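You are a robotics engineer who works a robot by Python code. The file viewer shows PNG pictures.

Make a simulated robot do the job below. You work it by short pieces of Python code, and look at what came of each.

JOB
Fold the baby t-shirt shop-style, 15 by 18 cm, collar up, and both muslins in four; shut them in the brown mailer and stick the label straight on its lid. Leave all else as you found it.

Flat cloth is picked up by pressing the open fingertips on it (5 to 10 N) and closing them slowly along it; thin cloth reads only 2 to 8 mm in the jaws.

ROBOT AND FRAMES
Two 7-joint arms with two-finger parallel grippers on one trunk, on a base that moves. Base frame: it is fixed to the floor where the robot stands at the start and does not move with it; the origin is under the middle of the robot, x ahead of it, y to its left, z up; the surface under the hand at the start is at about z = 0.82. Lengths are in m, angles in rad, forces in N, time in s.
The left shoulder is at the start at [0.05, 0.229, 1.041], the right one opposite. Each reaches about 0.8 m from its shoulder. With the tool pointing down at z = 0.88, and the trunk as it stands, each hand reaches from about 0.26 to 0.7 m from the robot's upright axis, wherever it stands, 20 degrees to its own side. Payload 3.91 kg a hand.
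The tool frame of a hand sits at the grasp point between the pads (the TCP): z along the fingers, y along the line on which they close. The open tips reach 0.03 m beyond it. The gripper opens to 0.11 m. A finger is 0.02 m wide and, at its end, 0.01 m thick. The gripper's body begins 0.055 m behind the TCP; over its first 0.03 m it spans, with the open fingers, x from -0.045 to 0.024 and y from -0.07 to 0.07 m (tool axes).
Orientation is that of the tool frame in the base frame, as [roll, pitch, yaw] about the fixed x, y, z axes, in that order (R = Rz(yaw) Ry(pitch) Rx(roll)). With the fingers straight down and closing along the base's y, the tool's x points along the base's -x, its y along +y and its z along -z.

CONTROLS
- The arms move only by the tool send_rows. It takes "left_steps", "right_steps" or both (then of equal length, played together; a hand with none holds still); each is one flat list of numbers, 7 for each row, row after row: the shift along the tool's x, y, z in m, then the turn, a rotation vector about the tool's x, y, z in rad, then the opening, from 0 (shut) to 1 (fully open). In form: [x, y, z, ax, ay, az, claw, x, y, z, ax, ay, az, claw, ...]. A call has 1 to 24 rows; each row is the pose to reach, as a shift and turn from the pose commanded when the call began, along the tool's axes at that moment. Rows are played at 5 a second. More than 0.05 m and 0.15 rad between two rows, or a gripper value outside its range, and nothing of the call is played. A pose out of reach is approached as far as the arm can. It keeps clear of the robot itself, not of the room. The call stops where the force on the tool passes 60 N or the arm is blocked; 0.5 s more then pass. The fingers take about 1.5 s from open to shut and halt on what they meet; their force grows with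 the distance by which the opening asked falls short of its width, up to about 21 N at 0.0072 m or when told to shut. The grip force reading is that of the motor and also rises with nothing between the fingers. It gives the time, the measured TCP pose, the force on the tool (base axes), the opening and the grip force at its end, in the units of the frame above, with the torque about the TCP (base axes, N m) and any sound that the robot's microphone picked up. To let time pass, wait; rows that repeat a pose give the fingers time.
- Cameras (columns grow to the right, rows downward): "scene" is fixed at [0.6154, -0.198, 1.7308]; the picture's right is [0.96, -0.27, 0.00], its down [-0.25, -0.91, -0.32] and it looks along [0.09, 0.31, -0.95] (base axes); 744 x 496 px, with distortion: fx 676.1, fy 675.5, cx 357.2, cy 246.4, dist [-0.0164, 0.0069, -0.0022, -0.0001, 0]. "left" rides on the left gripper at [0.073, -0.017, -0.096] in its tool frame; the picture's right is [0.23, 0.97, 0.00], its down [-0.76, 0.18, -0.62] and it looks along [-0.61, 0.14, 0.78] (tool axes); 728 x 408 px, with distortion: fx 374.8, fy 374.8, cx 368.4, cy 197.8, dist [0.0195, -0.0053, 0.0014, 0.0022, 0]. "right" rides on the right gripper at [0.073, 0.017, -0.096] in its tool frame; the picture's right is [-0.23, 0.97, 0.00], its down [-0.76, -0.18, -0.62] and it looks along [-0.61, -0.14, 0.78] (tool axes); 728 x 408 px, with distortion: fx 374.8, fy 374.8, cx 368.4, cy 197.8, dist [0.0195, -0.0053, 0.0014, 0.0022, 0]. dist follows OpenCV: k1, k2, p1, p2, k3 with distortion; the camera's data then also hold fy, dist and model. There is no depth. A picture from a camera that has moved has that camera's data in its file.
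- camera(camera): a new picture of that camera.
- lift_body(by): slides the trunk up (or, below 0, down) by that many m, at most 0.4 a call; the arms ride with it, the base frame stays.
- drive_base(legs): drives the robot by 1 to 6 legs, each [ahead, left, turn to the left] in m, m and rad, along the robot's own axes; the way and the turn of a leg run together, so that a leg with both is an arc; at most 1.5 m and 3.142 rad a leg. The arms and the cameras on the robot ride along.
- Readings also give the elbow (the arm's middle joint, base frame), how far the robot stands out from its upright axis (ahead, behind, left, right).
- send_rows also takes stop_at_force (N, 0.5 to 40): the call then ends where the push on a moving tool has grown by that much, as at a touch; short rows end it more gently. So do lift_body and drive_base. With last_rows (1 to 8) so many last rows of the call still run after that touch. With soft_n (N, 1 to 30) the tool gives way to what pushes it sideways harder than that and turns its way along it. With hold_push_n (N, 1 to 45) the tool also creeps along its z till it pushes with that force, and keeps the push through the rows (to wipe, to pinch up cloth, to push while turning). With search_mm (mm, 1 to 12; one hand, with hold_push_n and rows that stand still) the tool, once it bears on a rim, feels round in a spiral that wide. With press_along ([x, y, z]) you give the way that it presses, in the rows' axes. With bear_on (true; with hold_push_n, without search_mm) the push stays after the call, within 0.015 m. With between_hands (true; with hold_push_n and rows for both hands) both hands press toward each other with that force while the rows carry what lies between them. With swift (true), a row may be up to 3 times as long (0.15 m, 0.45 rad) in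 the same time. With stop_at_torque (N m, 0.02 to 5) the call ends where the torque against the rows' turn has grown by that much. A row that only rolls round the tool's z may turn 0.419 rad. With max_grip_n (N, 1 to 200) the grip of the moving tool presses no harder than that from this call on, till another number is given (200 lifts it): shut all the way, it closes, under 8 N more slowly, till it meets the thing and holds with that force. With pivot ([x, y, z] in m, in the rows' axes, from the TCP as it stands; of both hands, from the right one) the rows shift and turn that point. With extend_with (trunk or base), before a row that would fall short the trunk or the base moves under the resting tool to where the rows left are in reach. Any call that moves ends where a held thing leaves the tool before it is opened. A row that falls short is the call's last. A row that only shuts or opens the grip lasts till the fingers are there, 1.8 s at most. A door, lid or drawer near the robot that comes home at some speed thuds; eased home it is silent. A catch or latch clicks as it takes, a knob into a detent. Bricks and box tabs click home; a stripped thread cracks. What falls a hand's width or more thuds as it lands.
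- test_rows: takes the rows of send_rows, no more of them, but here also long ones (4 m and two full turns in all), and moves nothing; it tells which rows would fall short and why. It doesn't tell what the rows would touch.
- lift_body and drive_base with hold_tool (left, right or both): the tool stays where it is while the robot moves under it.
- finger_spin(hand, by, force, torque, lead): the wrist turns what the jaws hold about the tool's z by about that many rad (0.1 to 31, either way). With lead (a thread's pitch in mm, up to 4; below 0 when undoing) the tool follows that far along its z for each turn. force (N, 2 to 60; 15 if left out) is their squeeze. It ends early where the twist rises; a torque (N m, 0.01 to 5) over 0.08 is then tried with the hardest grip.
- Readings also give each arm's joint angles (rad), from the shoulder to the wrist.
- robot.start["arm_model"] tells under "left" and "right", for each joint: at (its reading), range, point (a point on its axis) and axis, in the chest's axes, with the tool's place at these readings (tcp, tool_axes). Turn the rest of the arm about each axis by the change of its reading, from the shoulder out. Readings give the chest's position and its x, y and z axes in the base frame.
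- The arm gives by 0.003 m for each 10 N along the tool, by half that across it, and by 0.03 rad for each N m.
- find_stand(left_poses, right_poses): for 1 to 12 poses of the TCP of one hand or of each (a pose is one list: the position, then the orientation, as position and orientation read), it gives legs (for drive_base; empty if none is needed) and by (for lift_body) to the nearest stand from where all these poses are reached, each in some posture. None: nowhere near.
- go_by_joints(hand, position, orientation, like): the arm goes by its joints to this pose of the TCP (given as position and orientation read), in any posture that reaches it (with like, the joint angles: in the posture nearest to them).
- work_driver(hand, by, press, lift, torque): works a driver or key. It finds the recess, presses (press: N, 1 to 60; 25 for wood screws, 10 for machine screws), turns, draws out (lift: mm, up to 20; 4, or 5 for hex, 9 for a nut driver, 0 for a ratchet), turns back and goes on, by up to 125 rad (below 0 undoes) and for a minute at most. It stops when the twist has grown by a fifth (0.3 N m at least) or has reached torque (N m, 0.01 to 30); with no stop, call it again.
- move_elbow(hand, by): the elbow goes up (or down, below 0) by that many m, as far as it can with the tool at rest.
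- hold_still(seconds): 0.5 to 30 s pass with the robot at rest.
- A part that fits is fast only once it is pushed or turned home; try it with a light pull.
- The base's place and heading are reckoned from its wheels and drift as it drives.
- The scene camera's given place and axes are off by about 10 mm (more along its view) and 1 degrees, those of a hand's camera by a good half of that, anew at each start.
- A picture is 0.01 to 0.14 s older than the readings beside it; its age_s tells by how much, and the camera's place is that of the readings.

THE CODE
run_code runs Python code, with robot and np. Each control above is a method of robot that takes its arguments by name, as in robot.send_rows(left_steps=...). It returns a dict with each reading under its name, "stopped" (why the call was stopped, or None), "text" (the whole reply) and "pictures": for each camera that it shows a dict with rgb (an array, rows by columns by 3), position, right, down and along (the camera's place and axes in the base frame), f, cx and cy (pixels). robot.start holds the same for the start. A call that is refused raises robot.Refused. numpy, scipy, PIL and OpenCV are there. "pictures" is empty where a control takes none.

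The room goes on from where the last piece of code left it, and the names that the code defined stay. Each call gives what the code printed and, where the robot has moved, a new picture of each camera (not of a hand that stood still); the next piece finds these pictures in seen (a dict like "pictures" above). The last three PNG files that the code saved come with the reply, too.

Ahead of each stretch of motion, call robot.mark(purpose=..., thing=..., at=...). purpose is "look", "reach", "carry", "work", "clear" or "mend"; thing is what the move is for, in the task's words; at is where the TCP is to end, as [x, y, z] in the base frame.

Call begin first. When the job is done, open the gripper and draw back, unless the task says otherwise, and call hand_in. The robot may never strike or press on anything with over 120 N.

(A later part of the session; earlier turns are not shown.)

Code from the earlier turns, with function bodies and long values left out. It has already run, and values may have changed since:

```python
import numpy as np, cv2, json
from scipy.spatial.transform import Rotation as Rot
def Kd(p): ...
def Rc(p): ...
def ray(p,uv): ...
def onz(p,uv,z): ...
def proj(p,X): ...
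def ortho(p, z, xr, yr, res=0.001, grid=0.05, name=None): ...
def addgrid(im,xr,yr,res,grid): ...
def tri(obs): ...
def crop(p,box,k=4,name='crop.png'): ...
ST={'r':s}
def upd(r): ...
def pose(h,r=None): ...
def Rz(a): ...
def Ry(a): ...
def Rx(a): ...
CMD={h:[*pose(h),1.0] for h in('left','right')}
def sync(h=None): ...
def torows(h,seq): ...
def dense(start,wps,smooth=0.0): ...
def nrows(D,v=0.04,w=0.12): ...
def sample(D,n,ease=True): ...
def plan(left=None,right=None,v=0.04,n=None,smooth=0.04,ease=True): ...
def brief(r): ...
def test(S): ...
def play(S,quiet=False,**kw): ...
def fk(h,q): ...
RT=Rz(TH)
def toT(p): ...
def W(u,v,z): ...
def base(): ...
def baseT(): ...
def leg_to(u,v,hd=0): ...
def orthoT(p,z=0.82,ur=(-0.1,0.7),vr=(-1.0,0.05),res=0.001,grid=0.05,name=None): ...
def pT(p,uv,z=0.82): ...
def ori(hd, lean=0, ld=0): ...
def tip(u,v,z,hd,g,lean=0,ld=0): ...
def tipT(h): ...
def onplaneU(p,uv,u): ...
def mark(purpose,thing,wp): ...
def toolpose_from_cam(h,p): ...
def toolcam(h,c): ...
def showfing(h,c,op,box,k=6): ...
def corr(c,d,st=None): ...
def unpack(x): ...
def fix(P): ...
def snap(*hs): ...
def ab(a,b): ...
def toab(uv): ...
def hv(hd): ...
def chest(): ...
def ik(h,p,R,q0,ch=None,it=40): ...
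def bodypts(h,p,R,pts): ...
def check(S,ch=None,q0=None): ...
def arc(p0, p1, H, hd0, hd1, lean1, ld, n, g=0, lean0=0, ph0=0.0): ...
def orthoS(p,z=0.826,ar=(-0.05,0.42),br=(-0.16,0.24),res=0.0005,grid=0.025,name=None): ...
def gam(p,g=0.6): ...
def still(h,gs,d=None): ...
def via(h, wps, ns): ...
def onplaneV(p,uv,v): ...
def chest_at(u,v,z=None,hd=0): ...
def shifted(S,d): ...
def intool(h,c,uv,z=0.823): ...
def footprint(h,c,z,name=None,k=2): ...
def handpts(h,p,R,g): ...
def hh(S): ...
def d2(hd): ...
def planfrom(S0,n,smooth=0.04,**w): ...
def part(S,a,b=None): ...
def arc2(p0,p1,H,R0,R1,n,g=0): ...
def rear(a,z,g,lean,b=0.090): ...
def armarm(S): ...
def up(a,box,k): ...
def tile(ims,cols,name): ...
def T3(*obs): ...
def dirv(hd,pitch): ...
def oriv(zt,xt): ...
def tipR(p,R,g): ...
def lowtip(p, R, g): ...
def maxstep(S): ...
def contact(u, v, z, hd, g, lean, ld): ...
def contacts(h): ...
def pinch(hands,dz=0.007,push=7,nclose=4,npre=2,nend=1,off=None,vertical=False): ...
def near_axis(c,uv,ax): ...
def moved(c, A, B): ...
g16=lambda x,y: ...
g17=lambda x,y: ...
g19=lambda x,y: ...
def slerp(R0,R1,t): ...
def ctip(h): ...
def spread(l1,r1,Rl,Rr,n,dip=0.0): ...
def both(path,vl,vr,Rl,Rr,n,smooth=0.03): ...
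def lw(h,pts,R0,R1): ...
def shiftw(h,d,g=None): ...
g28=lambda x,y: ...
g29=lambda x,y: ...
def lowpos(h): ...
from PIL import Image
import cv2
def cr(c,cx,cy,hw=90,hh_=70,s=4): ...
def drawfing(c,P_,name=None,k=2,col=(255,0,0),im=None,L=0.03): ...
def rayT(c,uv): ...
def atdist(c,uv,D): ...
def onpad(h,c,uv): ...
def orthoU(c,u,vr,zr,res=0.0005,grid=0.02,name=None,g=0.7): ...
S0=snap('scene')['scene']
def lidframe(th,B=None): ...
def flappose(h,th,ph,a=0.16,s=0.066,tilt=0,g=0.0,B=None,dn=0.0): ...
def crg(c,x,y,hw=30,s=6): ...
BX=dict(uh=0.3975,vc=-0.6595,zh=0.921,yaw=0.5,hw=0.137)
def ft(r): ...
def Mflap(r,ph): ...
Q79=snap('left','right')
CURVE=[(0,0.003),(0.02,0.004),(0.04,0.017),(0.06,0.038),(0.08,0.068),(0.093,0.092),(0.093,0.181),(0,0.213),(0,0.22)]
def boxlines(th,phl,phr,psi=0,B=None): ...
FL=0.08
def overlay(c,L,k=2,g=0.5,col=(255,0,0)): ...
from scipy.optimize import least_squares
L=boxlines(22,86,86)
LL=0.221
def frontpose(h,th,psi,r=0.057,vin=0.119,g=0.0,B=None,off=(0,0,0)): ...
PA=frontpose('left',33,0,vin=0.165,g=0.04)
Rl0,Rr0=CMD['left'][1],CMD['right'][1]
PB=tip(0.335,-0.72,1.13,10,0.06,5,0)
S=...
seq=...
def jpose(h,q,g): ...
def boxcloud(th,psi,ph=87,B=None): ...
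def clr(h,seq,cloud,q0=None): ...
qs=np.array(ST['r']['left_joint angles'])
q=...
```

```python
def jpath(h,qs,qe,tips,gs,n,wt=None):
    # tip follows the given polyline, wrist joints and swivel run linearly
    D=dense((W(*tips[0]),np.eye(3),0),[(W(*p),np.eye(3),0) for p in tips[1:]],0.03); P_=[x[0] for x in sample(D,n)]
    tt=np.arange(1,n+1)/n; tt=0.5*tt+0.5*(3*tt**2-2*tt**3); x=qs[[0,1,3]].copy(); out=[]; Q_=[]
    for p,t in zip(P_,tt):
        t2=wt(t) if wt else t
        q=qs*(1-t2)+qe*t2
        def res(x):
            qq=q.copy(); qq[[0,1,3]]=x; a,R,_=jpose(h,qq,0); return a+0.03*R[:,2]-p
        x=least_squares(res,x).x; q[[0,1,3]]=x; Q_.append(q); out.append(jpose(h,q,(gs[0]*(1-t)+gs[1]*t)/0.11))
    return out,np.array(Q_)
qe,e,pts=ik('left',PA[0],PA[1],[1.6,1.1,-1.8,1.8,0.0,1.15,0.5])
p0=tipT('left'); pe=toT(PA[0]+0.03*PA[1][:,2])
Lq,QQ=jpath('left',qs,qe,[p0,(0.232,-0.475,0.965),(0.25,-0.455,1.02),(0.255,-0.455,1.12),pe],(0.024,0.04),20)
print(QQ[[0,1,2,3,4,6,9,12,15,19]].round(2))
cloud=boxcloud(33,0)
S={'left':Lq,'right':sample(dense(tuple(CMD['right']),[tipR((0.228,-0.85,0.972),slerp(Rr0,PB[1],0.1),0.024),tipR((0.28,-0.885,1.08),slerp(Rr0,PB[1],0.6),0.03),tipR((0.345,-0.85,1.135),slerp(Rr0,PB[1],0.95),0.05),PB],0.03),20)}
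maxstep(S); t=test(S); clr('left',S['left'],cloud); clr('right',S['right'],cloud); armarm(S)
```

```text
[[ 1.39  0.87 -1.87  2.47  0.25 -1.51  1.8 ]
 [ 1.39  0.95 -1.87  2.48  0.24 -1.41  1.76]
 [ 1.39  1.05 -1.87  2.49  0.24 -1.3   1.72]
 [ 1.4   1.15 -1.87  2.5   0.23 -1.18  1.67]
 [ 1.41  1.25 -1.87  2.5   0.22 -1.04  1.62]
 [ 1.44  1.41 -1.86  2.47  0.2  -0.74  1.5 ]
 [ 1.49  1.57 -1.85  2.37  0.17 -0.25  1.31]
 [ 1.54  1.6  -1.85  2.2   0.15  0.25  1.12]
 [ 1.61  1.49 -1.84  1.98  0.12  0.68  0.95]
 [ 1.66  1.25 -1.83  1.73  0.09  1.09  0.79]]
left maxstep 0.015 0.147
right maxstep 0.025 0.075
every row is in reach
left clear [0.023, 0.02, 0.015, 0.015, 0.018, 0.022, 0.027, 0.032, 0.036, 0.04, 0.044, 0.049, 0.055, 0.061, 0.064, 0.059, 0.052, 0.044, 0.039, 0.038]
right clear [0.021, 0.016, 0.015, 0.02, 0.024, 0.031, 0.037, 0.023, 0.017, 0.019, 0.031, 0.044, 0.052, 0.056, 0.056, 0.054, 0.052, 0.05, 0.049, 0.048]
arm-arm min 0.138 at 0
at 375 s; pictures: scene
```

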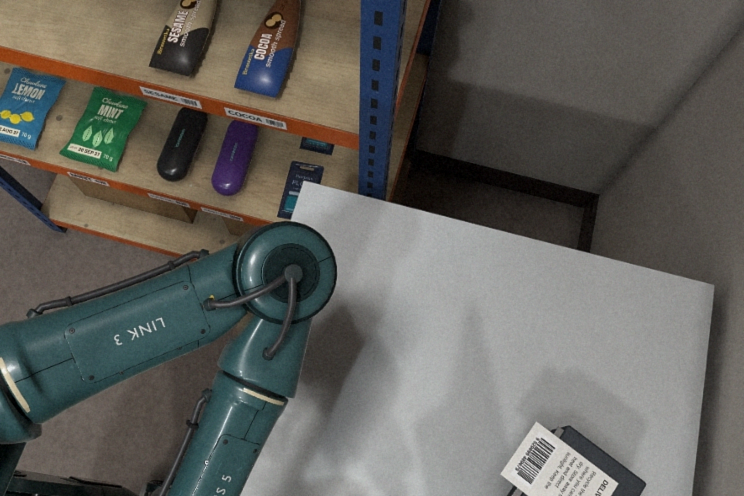

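```python
S['right']=sample(dense(tuple(CMD['right']),[tipR((0.228,-0.86,0.972),slerp(Rr0,PB[1],0.1),0.024),tipR((0.285,-0.905,1.08),slerp(Rr0,PB[1],0.6),0.03),tipR((0.35,-0.86,1.135),slerp(Rr0,PB[1],0.95),0.05),PB],0.03),20)
t=test(S); clr('right',S['right'],cloud)
if 'every row' in t['text']:
    mark('reach','brown mailer',PA)
    r=play(S); ft(r)
    Q80=snap('left','right')
    L=boxlines(33,86,87)
    Image.fromarray(np.vstack([overlay(Q80[h],L,g=0.7) for h in ('left','right')])).save('/tmp/a.png')
```

```text
every row is in reach
right clear [0.021, 0.015, 0.018, 0.028, 0.035, 0.044, 0.046, 0.037, 0.036, 0.038, 0.045, 0.056, 0.061, 0.061, 0.059, 0.056, 0.053, 0.051, 0.049, 0.048]
t=379.3 stop=None
 left: T=[ 0.2453 -0.4646  1.1505] F=[0.2, 0.1, -0.8] open=0.0403 gf=0.0 q=[1.553, 1.253, -1.712, 1.716, 0.052, 1.1, 0.82]
 right: T=[ 0.3328 -0.7198  1.1607] F=[-0.7, -0.3, 0.2] open=0.0583 gf=0.1 q=[1.883, 0.237, -1.58, 1.227, 1.765, -1.682, 0.817]
 left joints allow a turn about the tool's z of: [4.014, -2.443]
 right joints allow a turn about the tool's z of: [2.269, -3.84]
 stops so far: 1
left F(T) [ 0.1  0.2 -0.8] Tq(T) [-0.098 -0.012 -0.02 ] open 0.0403 gf 0.0 tip [ 0.2454 -0.4946  1.1505]
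right F(T) [-0.4 -0.6  0.2] Tq(T) [ 0.089 -0.051  0.03 ] open 0.0583 gf 0.1 tip [ 0.3354 -0.7197  1.1308]
None []
at 379 s; pictures: scene, right, left, a.png
```

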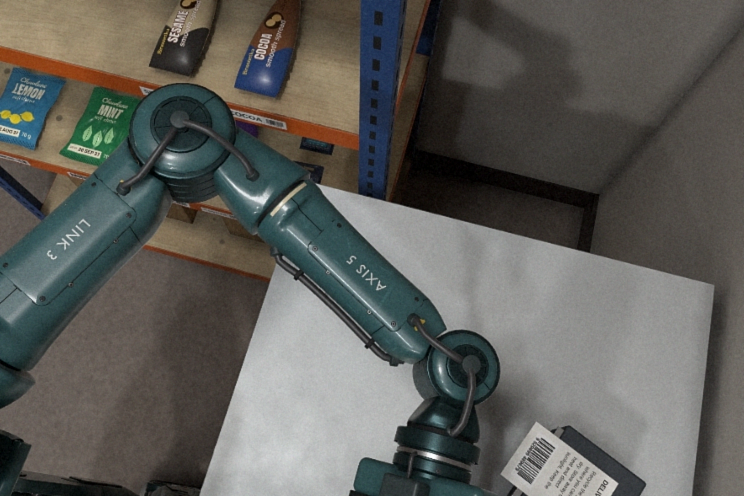

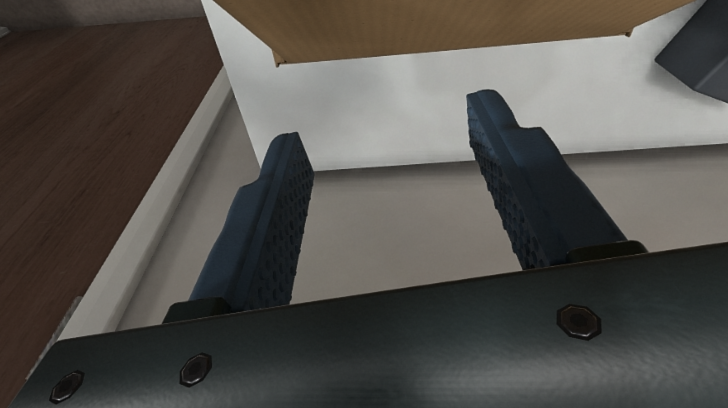

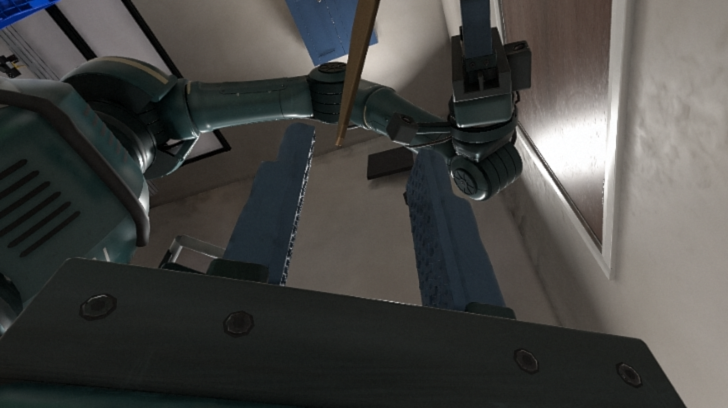

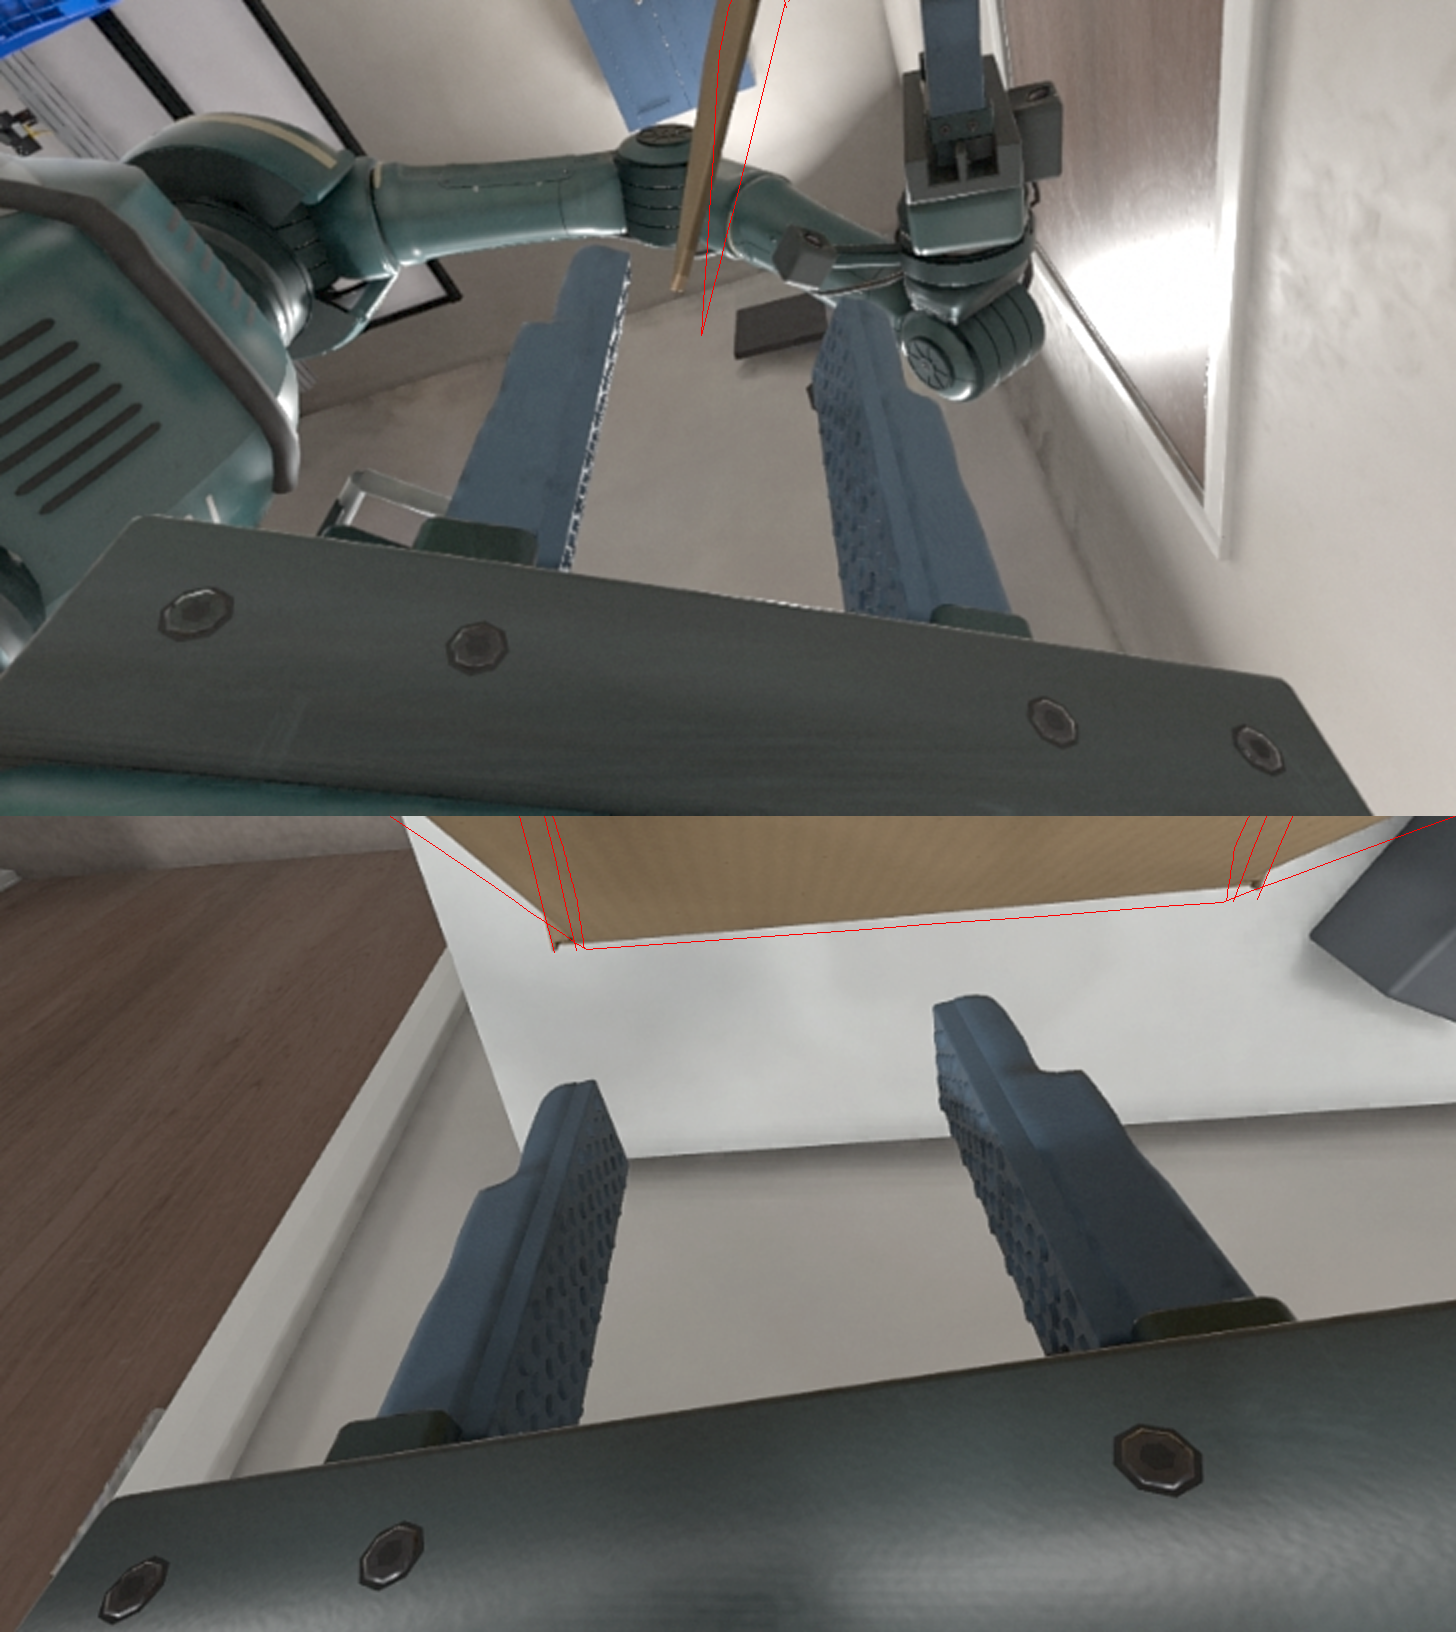

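```python
cl,cr_=Q80['left'],Q80['right']
Image.fromarray(np.hstack([cr(dict(rgb=gam(cl,0.6)),355,80,45,80,6),np.vstack([cr(dict(rgb=gam(cr_,0.7)),280,55,40,40,6),cr(dict(rgb=gam(cr_,0.7)),625,40,40,40,6)])])).save('/tmp/a.png')
print(pT(cr_,(277,67),0.922),pT(cr_,(631,36),0.922))
for uv in ((339,146),(345,125),(360,70),(377,0)):
    print(uv,[np.round(onplaneV(cl,uv,v),4).tolist() for v in (-0.5265,-0.535)])
o,ea,en,ev=lidframe(33); print(o+ea*0.221,o+ea*0.301)
# scene picture of the upright lid: top edge and crease
print(onplaneU(S0,(527,285),0.2735),onplaneU(S0,(536,285),0.2735))
```

```text
[ 0.3979 -0.8102  0.922 ] [ 0.3915 -0.5084  0.922 ]
(339, 146) [[[0.232, -0.5265, 1.159]], [[0.2297, -0.535, 1.1636]]]
(345, 125) [[[0.2391, -0.5265, 1.1493]], [[0.2371, -0.535, 1.1533]]]
(360, 70) [[[0.255, -0.5265, 1.1271]], [[0.2538, -0.535, 1.13]]]
(377, 0) [[[0.2705, -0.5265, 1.1039]], [[0.2702, -0.535, 1.1056]]]
[ 0.2771 -0.6606  1.1063] [ 0.2336 -0.6609  1.1734]
[[ 0.2735 -0.2125  1.2495]] [[ 0.2735 -0.2222  1.2833]]
at 379 s; pictures: a.png
```

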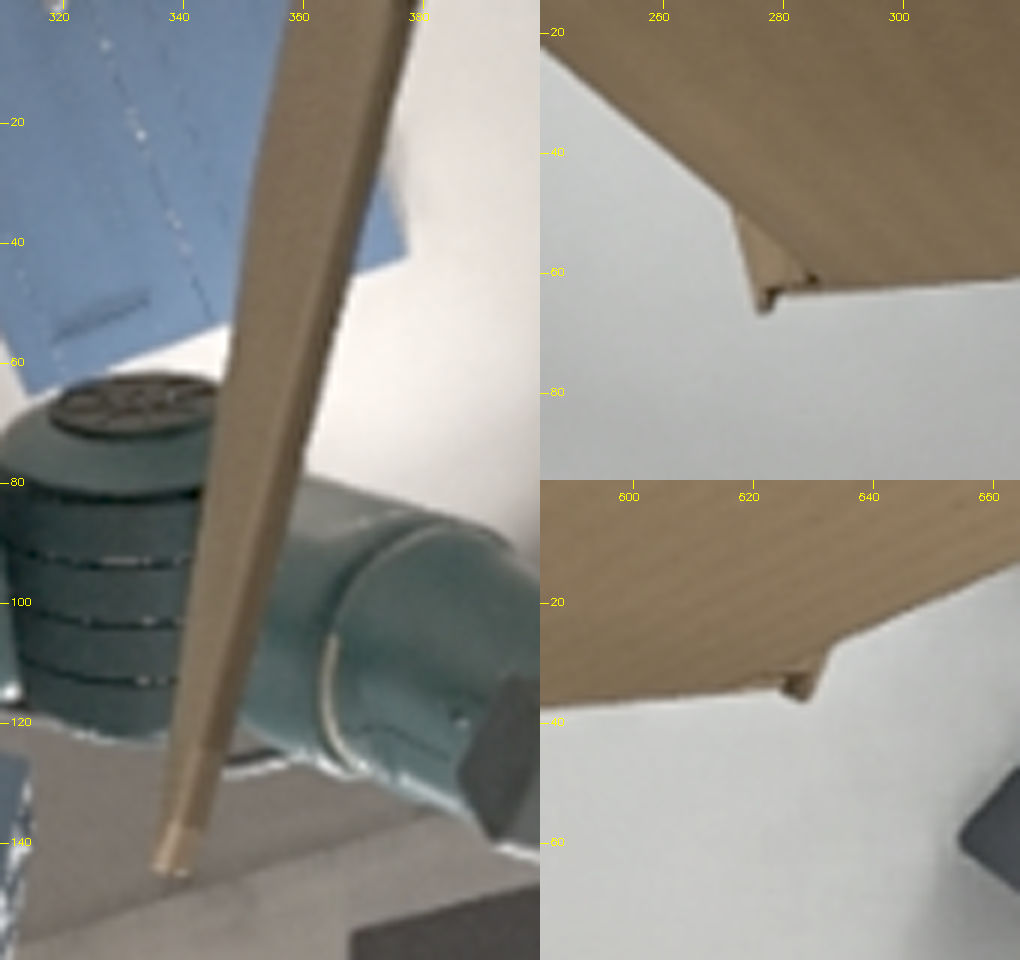

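```python
BX=dict(uh=0.391,vc=-0.6595,zh=0.921,yaw=1.1,hw=0.137); FL=0.073; TH0=33.7
offL=np.array([0,0,0.0033])
GA=frontpose('left',TH0,0,r=0.052,vin=0.119,g=0.028,off=offL)
mid=frontpose('left',TH0,0,r=0.052,vin=0.145,g=0.034,off=offL)
mark('reach','brown mailer',GA)
r=play({'left':via('left',[mid,GA],[2,2])},quiet=True); ft(r)
o,ea,en,ev=lidframe(TH0); d=tipT('left')-o; print('a',d@ea-LL,'n',d@en,'v',d@ev)
Q81=snap('left')
Image.fromarray(overlay(Q81['left'],boxlines(TH0,86,87),g=0.7)).save('/tmp/a.png')
```

```text
left F(T) [-0.  -0.1 -0.8] Tq(T) [-0.079 -0.024  0.01 ] open 0.0282 gf 0.1 tip [ 0.2376 -0.5432  1.1479]
right F(T) [-0.3 -0.7  0.2] Tq(T) [ 0.084 -0.043  0.03 ] open 0.0583 gf 0.0 tip [ 0.3357 -0.7201  1.1307]
None []
a 0.05162905978798796 n -0.00015343020964831322 v 0.11922345498385958
at 381 s; pictures: scene, left, a.png
```

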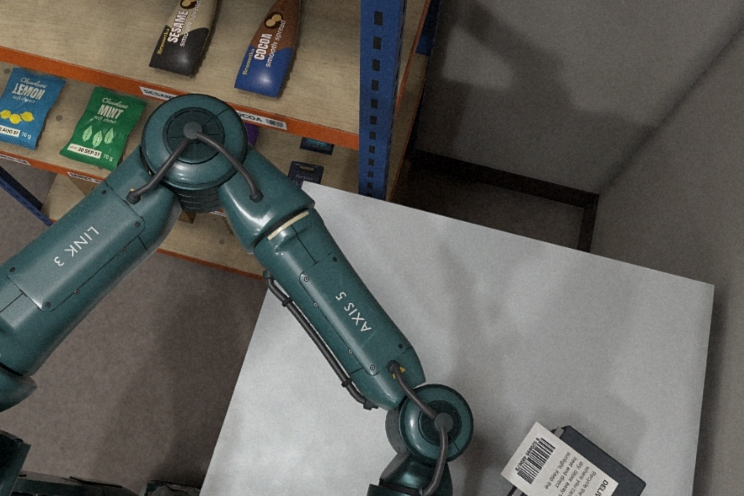

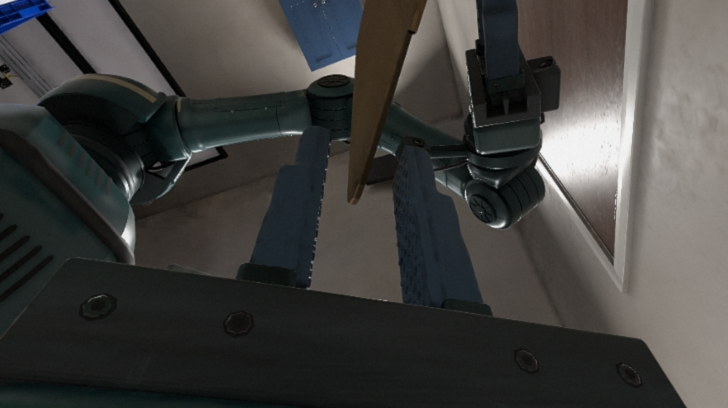

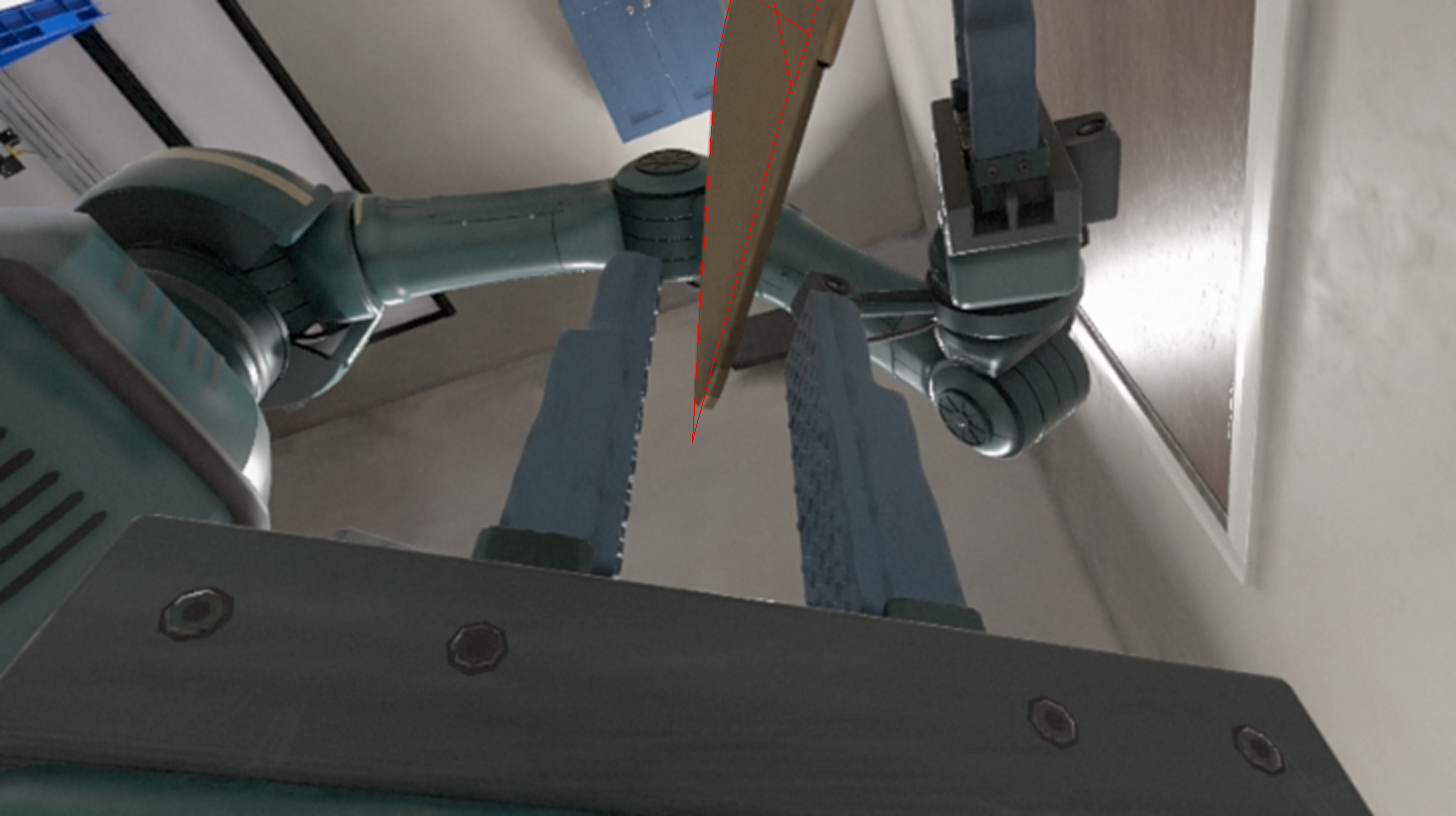

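```python
def inlid(X,th=TH0):
    o,ea,en,ev=lidframe(th); d=np.ravel(X)-o; return np.array([d@ea-LL,d@en,d@ev]).round(4)
c1=Q81['left']
for v in (-0.5225,-0.5265): print(inlid(onplaneV(c1,(413,33),v)))
print(inlid(T3((Q80['left'],(338.5,145.5)),(c1,(353,204)))))
Image.fromarray(cr(dict(rgb=gam(c1,0.6)),375,110,70,110,5)).save('/tmp/a.png')
```

```text
[-0.005  -0.0033  0.1393]
[-0.0041 -0.004   0.1353]
[ 0.2289 -0.5378  1.1647] [[0.2, -0.1], [-0.2, 0.1]]
[ 0.0704 -0.0023  0.1248]
at 381 s; pictures: a.png
```

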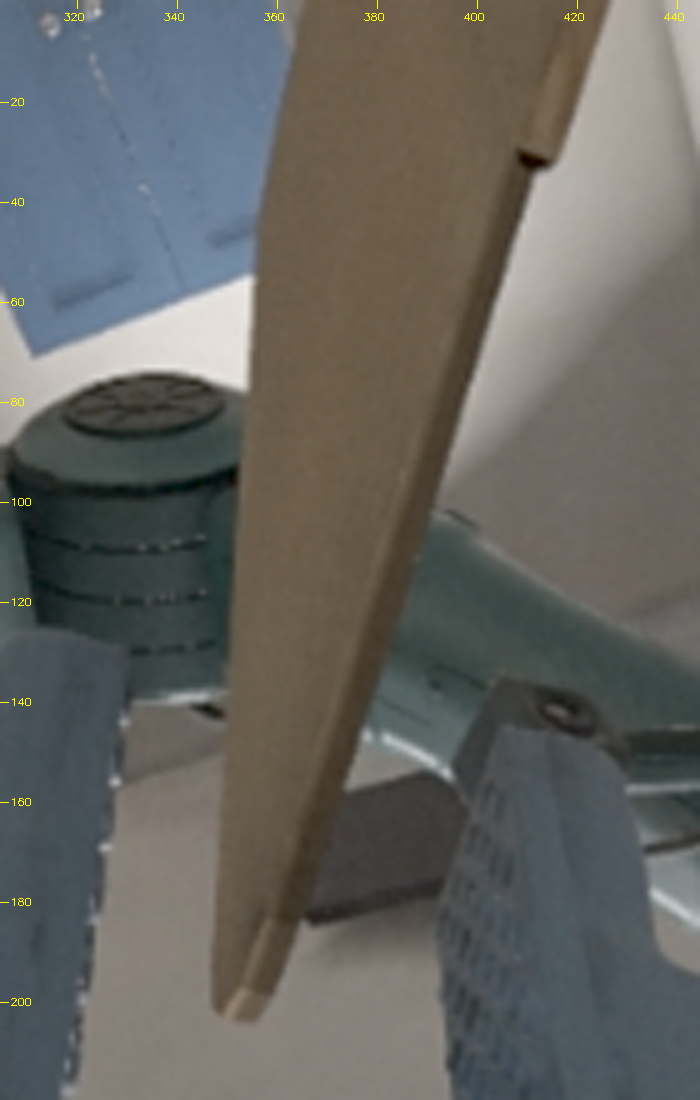

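```python
BL=dict(BX,uh=0.3945,zh=0.9185); FL=0.077; RG=0.056
def FP(th,ps,g=0.0,vin=0.119,dn=0.0):
    p,R,g_=frontpose('left',th,ps,r=RG,vin=vin,g=g,B=BL,off=offL)
    o,ea,en,ev=lidframe(th,BL); f=np.radians(ps); et=-np.sin(f)*ea+np.cos(f)*en
    return (p+RT@et*dn,R,g_)
mark('work','brown mailer',FP(71,102))
r=play({'left':[FP(TH0,0,g) for g in (0.018,0.008,0,0)]},max_grip_n=20,quiet=True); ft(r)
if r['left_opening']>0.0015:
    n=19; tt=np.arange(1,n+1)/n; tt=0.7*tt+0.3*(3*tt**2-2*tt**3)
    S={'left':[FP(TH0+(60-TH0)*t,100*t) for t in tt]}
    PB2=tip(0.255,-0.685,1.07,5,0.06,3,0)
    S['right']=sample(dense(tuple(CMD['right']),[PB2],0),n)
    maxstep(S); t=test(S); armarm(S)
    if 'every row' in t['text']:
        r=play(part(S,0,10),quiet=True); ft(r)
        Q82=snap('left','right')
```

```text
left F(T) [ 0.7 -0.2 -0.2] Tq(T) [-0.094 -0.115 -0.01 ] open 0.0022 gf 21.1 tip [ 0.2388 -0.5426  1.1491]
right F(T) [-0.3 -0.8  0.3] Tq(T) [ 0.112 -0.049  0.03 ] open 0.0583 gf 0.1 tip [ 0.3356 -0.72    1.1308]
None []
left maxstep 0.013 0.133
right maxstep 0.007 0.006
every row is in reach
arm-arm min 0.141 at 17
left F(T) [-0.1  1.1 -0.3] Tq(T) [-0.087  0.298  0.   ] open 0.0022 gf 21.1 tip [ 0.1737 -0.5436  1.0568]
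right F(T) [-0.  -0.4  0.1] Tq(T) [0.053 0.009 0.03 ] open 0.0583 gf 0.1 tip [ 0.2928 -0.7013  1.0987]
None []
at 384 s; pictures: scene, right, left
```

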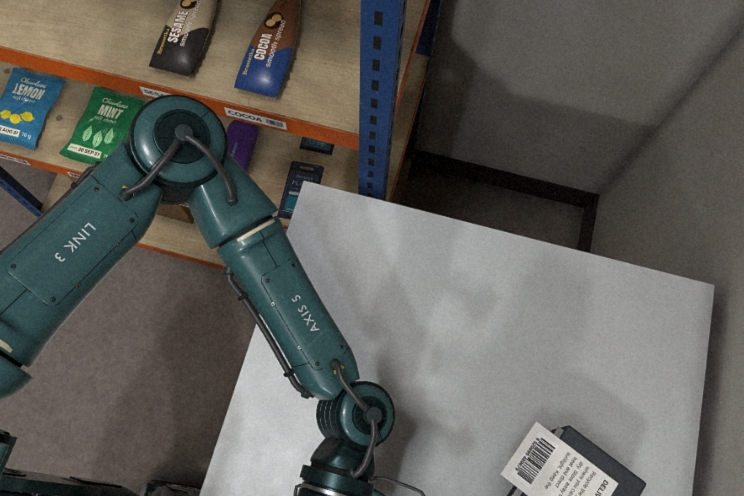

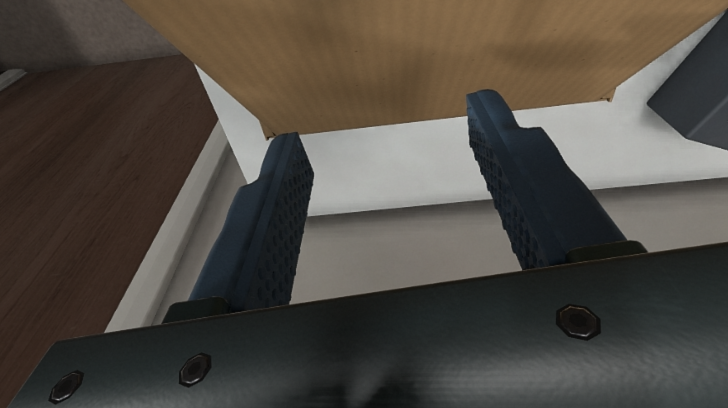

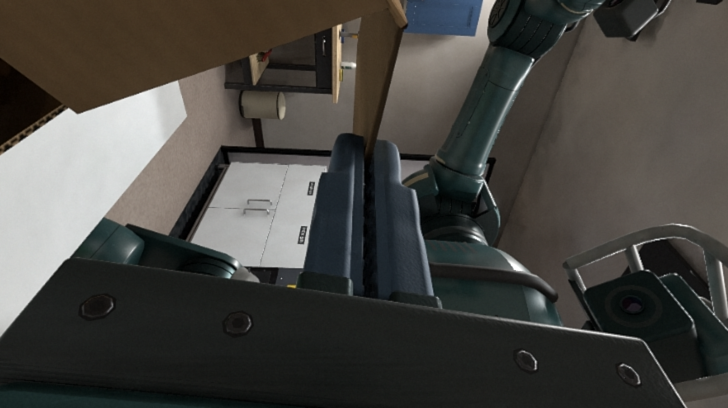

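```python
print(pT(Q82['right'],(268,141),0.922),pT(Q82['right'],(611,101),0.922))
r=play(part(S,10),quiet=True); ft(r); print(r['left_joint angles'])
Q83=snap('left','right')
Image.fromarray(overlay(Q83['left'],boxlines(60,87,87,100,B=BL),g=0.6)).save('/tmp/a.png')
print(tipT('left')-toT(FP(60,100)[0]+0.03*FP(60,100)[1][:,2]))
```

```text
[ 0.4011 -0.8119  0.922 ] [ 0.3938 -0.5108  0.922 ]
left F(T) [ 0.3  0.2 -0.6] Tq(T) [-0.064  0.242  0.   ] open 0.0022 gf 20.9 tip [ 0.1812 -0.5436  0.9758]
right F(T) [-0.  -0.5 -0.1] Tq(T) [ 0.063 -0.008  0.01 ] open 0.0583 gf 0.1 tip [ 0.2554 -0.6853  1.0704]
None []
[0.873, 1.178, -1.466, 1.787, -0.03, 0.942, -1.796]
[-0.0005  0.001  -0.0039]
at 386 s; pictures: scene, right, left, a.png
```

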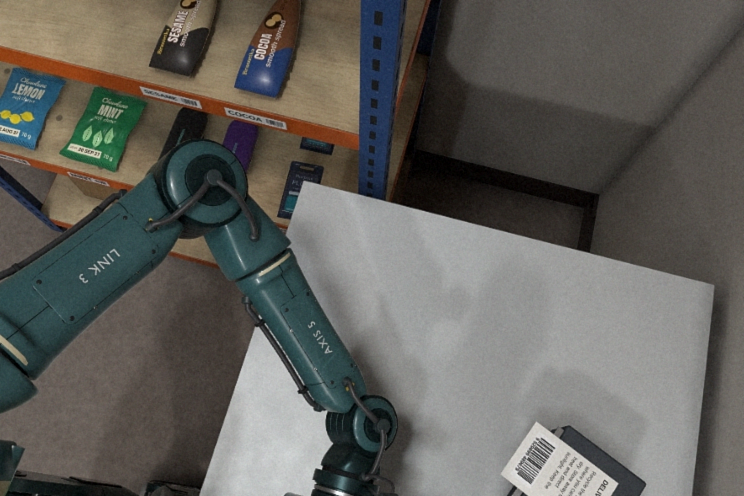

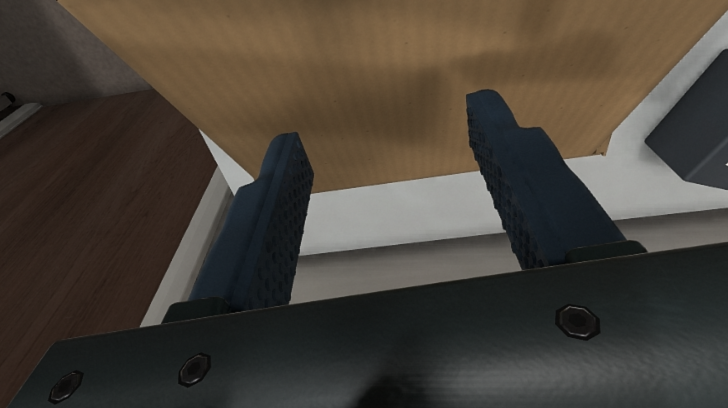

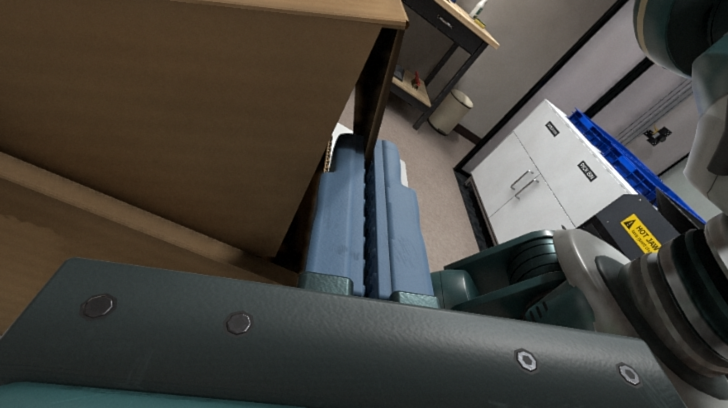

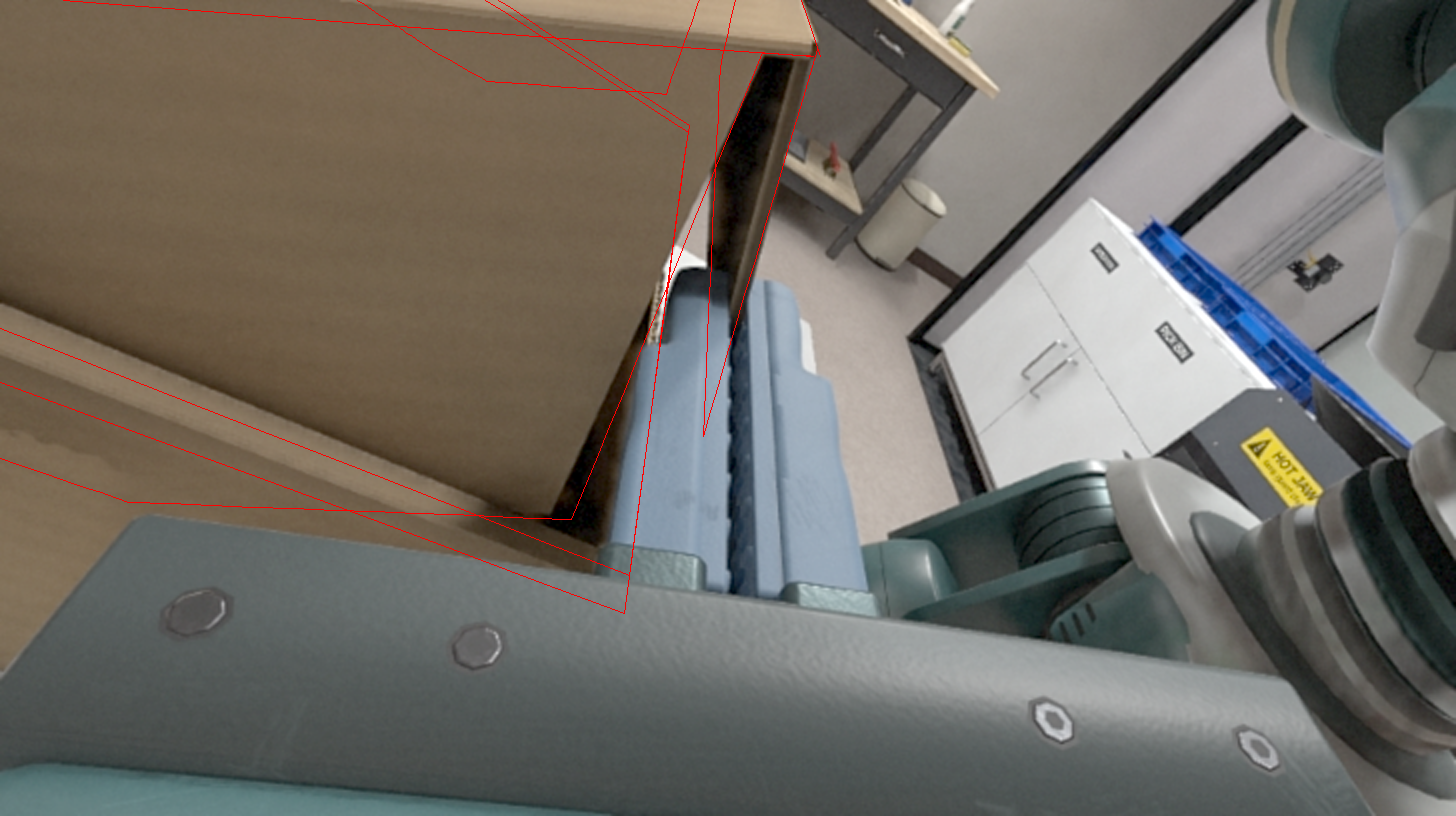

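```python
c1=Q83['left']
Image.fromarray(cr(dict(rgb=gam(c1,0.5)),340,140,90,140,5)).save('/tmp/a.png')
for z in (0.9185,0.922,0.925):
    print(z,'front wall',pT(c1,(327,165),z).round(4),pT(c1,(330,142),z).round(4),'side inner',pT(c1,(0,152),z).round(4),pT(c1,(240,247),z).round(4),'outer',pT(c1,(0,176),z).round(4),pT(c1,(270,277),z).round(4))
for uv in ((200,2),(300,13),(405,24),(276,258),(383,27)): print(uv,onplaneV(c1,uv,-0.523).round(4), onplaneV(c1,uv,-0.519).round(4))
p,R=pose('left'); print('flap dir',(-R[:,0]@RT).round(3),'tip of flap',(tipT('left')-R[:,0]@RT*(FL-RG)).round(4))
print('right cam corner',pT(Q83['right'],(605,155),0.922))
```

```text
0.9185 front wall [ 0.1736 -0.6189  0.9185] [ 0.1744 -0.6479  0.9185] side inner [ 0.2926 -0.5248  0.9185] [ 0.2063 -0.5271  0.9185] outer [ 0.2863 -0.5155  0.9185] [ 0.1902 -0.5183  0.9185]
0.922 front wall [ 0.175  -0.6133  0.922 ] [ 0.1758 -0.6415  0.922 ] side inner [ 0.2907 -0.5218  0.922 ] [ 0.2068 -0.524   0.922 ] outer [ 0.2846 -0.5127  0.922 ] [ 0.1911 -0.5155  0.922 ]
0.925 front wall [ 0.1762 -0.6085  0.925 ] [ 0.177  -0.6361  0.925 ] side inner [ 0.2891 -0.5192  0.925 ] [ 0.2072 -0.5214  0.925 ] outer [ 0.2832 -0.5104  0.925 ] [ 0.1919 -0.5131  0.925 ]
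(200, 2) [[ 0.2505 -0.523   1.0038]] [[ 0.2495 -0.519   1.0053]]
(300, 13) [[ 0.2276 -0.523   1.0161]] [[ 0.2275 -0.519   1.0173]]
(405, 24) [[ 0.2029 -0.523   1.0296]] [[ 0.2037 -0.519   1.0302]]
(276, 258) [[ 0.1918 -0.523   0.9255]] [[ 0.193  -0.519   0.9299]]
(383, 27) [[ 0.2073 -0.523   1.0257]] [[ 0.208  -0.519   1.0264]]
flap dir [-0.352 -0.007 -0.936] tip of flap [ 0.1738 -0.5438  0.9561]
right cam corner [ 0.3948 -0.5088  0.922 ]
at 386 s; pictures: a.png
```

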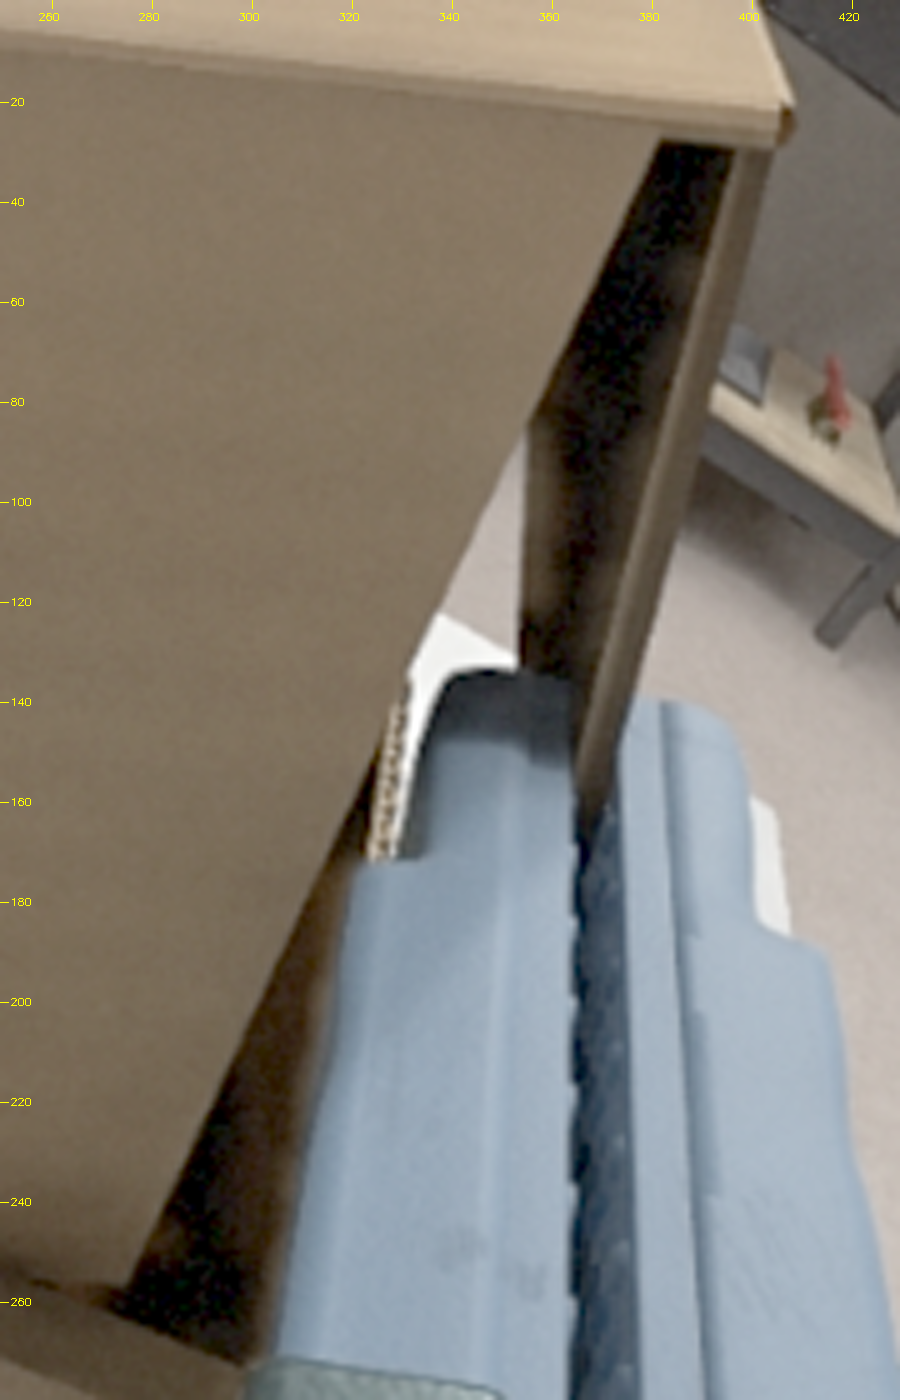

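```python
BL=dict(BX,uh=0.3973,zh=0.9227,yaw=1.1); offL=np.array([0.0004,0,0.0039])
P0=FP(61.5,97.9); print('start diff',(P0[0]-CMD['left'][0])@RT, Rot.from_matrix(P0[1].T@CMD['left'][1]).as_rotvec())
mark('work','brown mailer',FP(71.7,104))
r=play({'left':[FP(63,101),FP(65,104),FP(67.5,104.5)]},quiet=True); ft(r)
Q84=snap('left')
Image.fromarray(cr(dict(rgb=gam(Q84['left'],0.5)),340,140,90,140,5)).save('/tmp/a.png')
```

```text
start diff [-0.0002 -0.0001 -0.    ] [ 0.     -0.      0.0105]
left F(T) [ 0.4  0.1 -0.4] Tq(T) [-0.164  0.251 -0.01 ] open 0.0022 gf 21.1 tip [ 0.1836 -0.5436  0.9522]
right F(T) [-0.2 -0.5  0.1] Tq(T) [ 0.06  -0.022  0.02 ] open 0.0583 gf 0.1 tip [ 0.2554 -0.685   1.0706]
None []
at 387 s; pictures: scene, left, a.png
```

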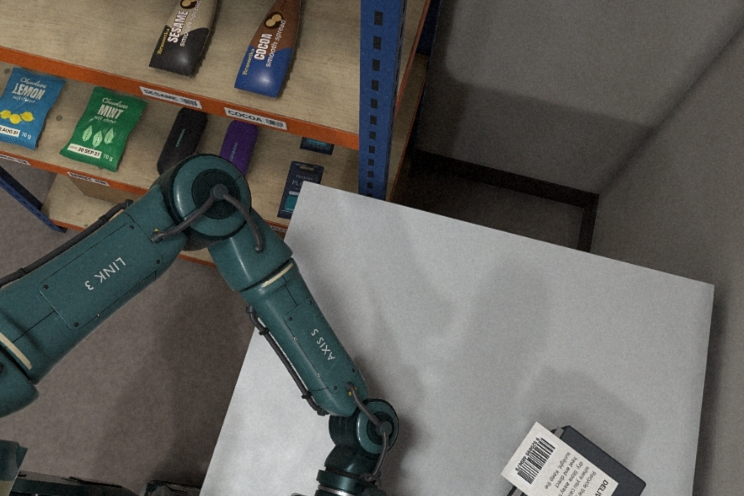

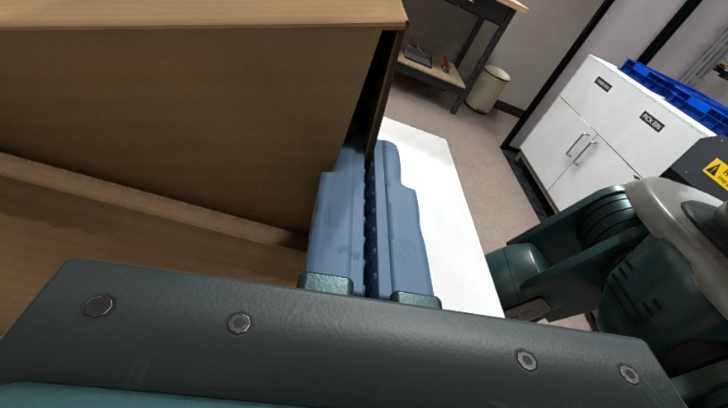

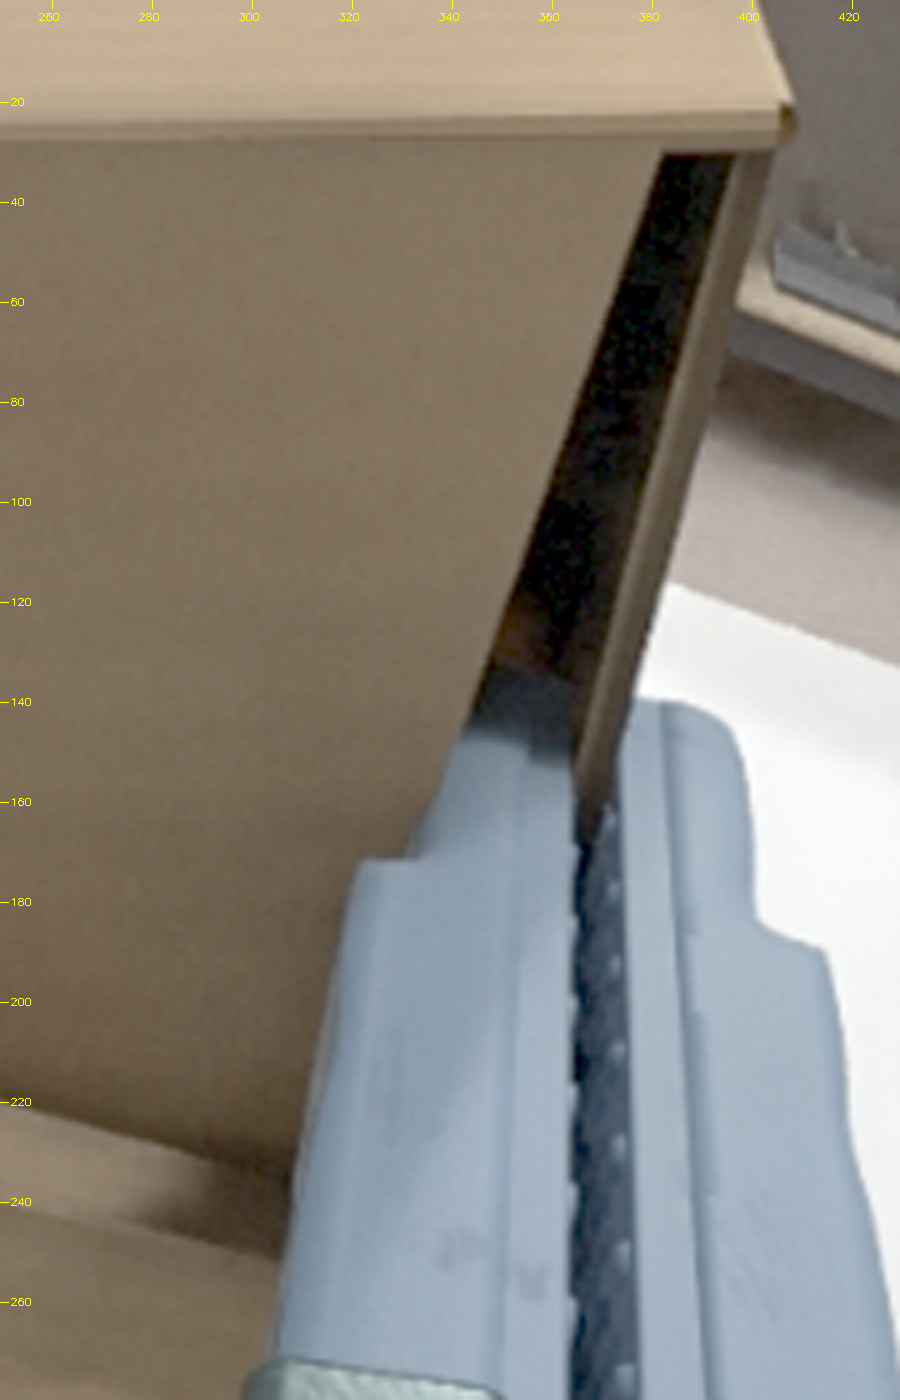

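```python
c1=Q84['left']
A1=onplaneV(c1,(250,25.5),-0.523)[0]; A2=onplaneV(c1,(405,23.5),-0.523)[0]; al=np.degrees(np.arctan2(A2[2]-A1[2],A1[0]-A2[0])); print(A1,A2,'alpha',al)
p,R=pose('left'); ef=-R[:,0]@RT; print('psi',al+np.degrees(np.arctan2(-ef[2],-ef[0])),'flap tip',(tipT('left')+ef*(FL-RG)).round(4))
print('side wall inner',pT(c1,(0,153),0.923),pT(c1,(290,231),0.923))
r=play({'left':[FP(69,104.5),FP(70.5,104.5),FP(71.8,104.5)]},quiet=True,stop_at_force=3); ft(r)
Q85=snap('left')
p,R=pose('left'); ef=-R[:,0]@RT; print('flap tip',(tipT('left')+ef*(FL-RG)).round(4))
Image.fromarray(cr(dict(rgb=gam(Q85['left'],0.5)),340,140,90,140,5)).save('/tmp/a.png')
```

```text
[ 0.2322 -0.523   0.9928] [ 0.1935 -0.523   1.009 ] alpha 22.774845872026393
psi 104.1942967589082 flap tip [ 0.1805 -0.5437  0.9314]
side wall inner [ 0.3007 -0.5201  0.923 ] [ 0.2028 -0.5221  0.923 ]
left F(T) [ 0.5 -0.   0. ] Tq(T) [-0.179  0.219  0.02 ] open 0.0022 gf 21.0 tip [ 0.1817 -0.5436  0.9369]
right F(T) [-0.1 -0.4  0. ] Tq(T) [0.058 0.    0.01 ] open 0.0583 gf 0.1 tip [ 0.2555 -0.6851  1.0706]
None []
flap tip [ 0.18   -0.5436  0.916 ]
at 388 s; pictures: scene, left, a.png
```

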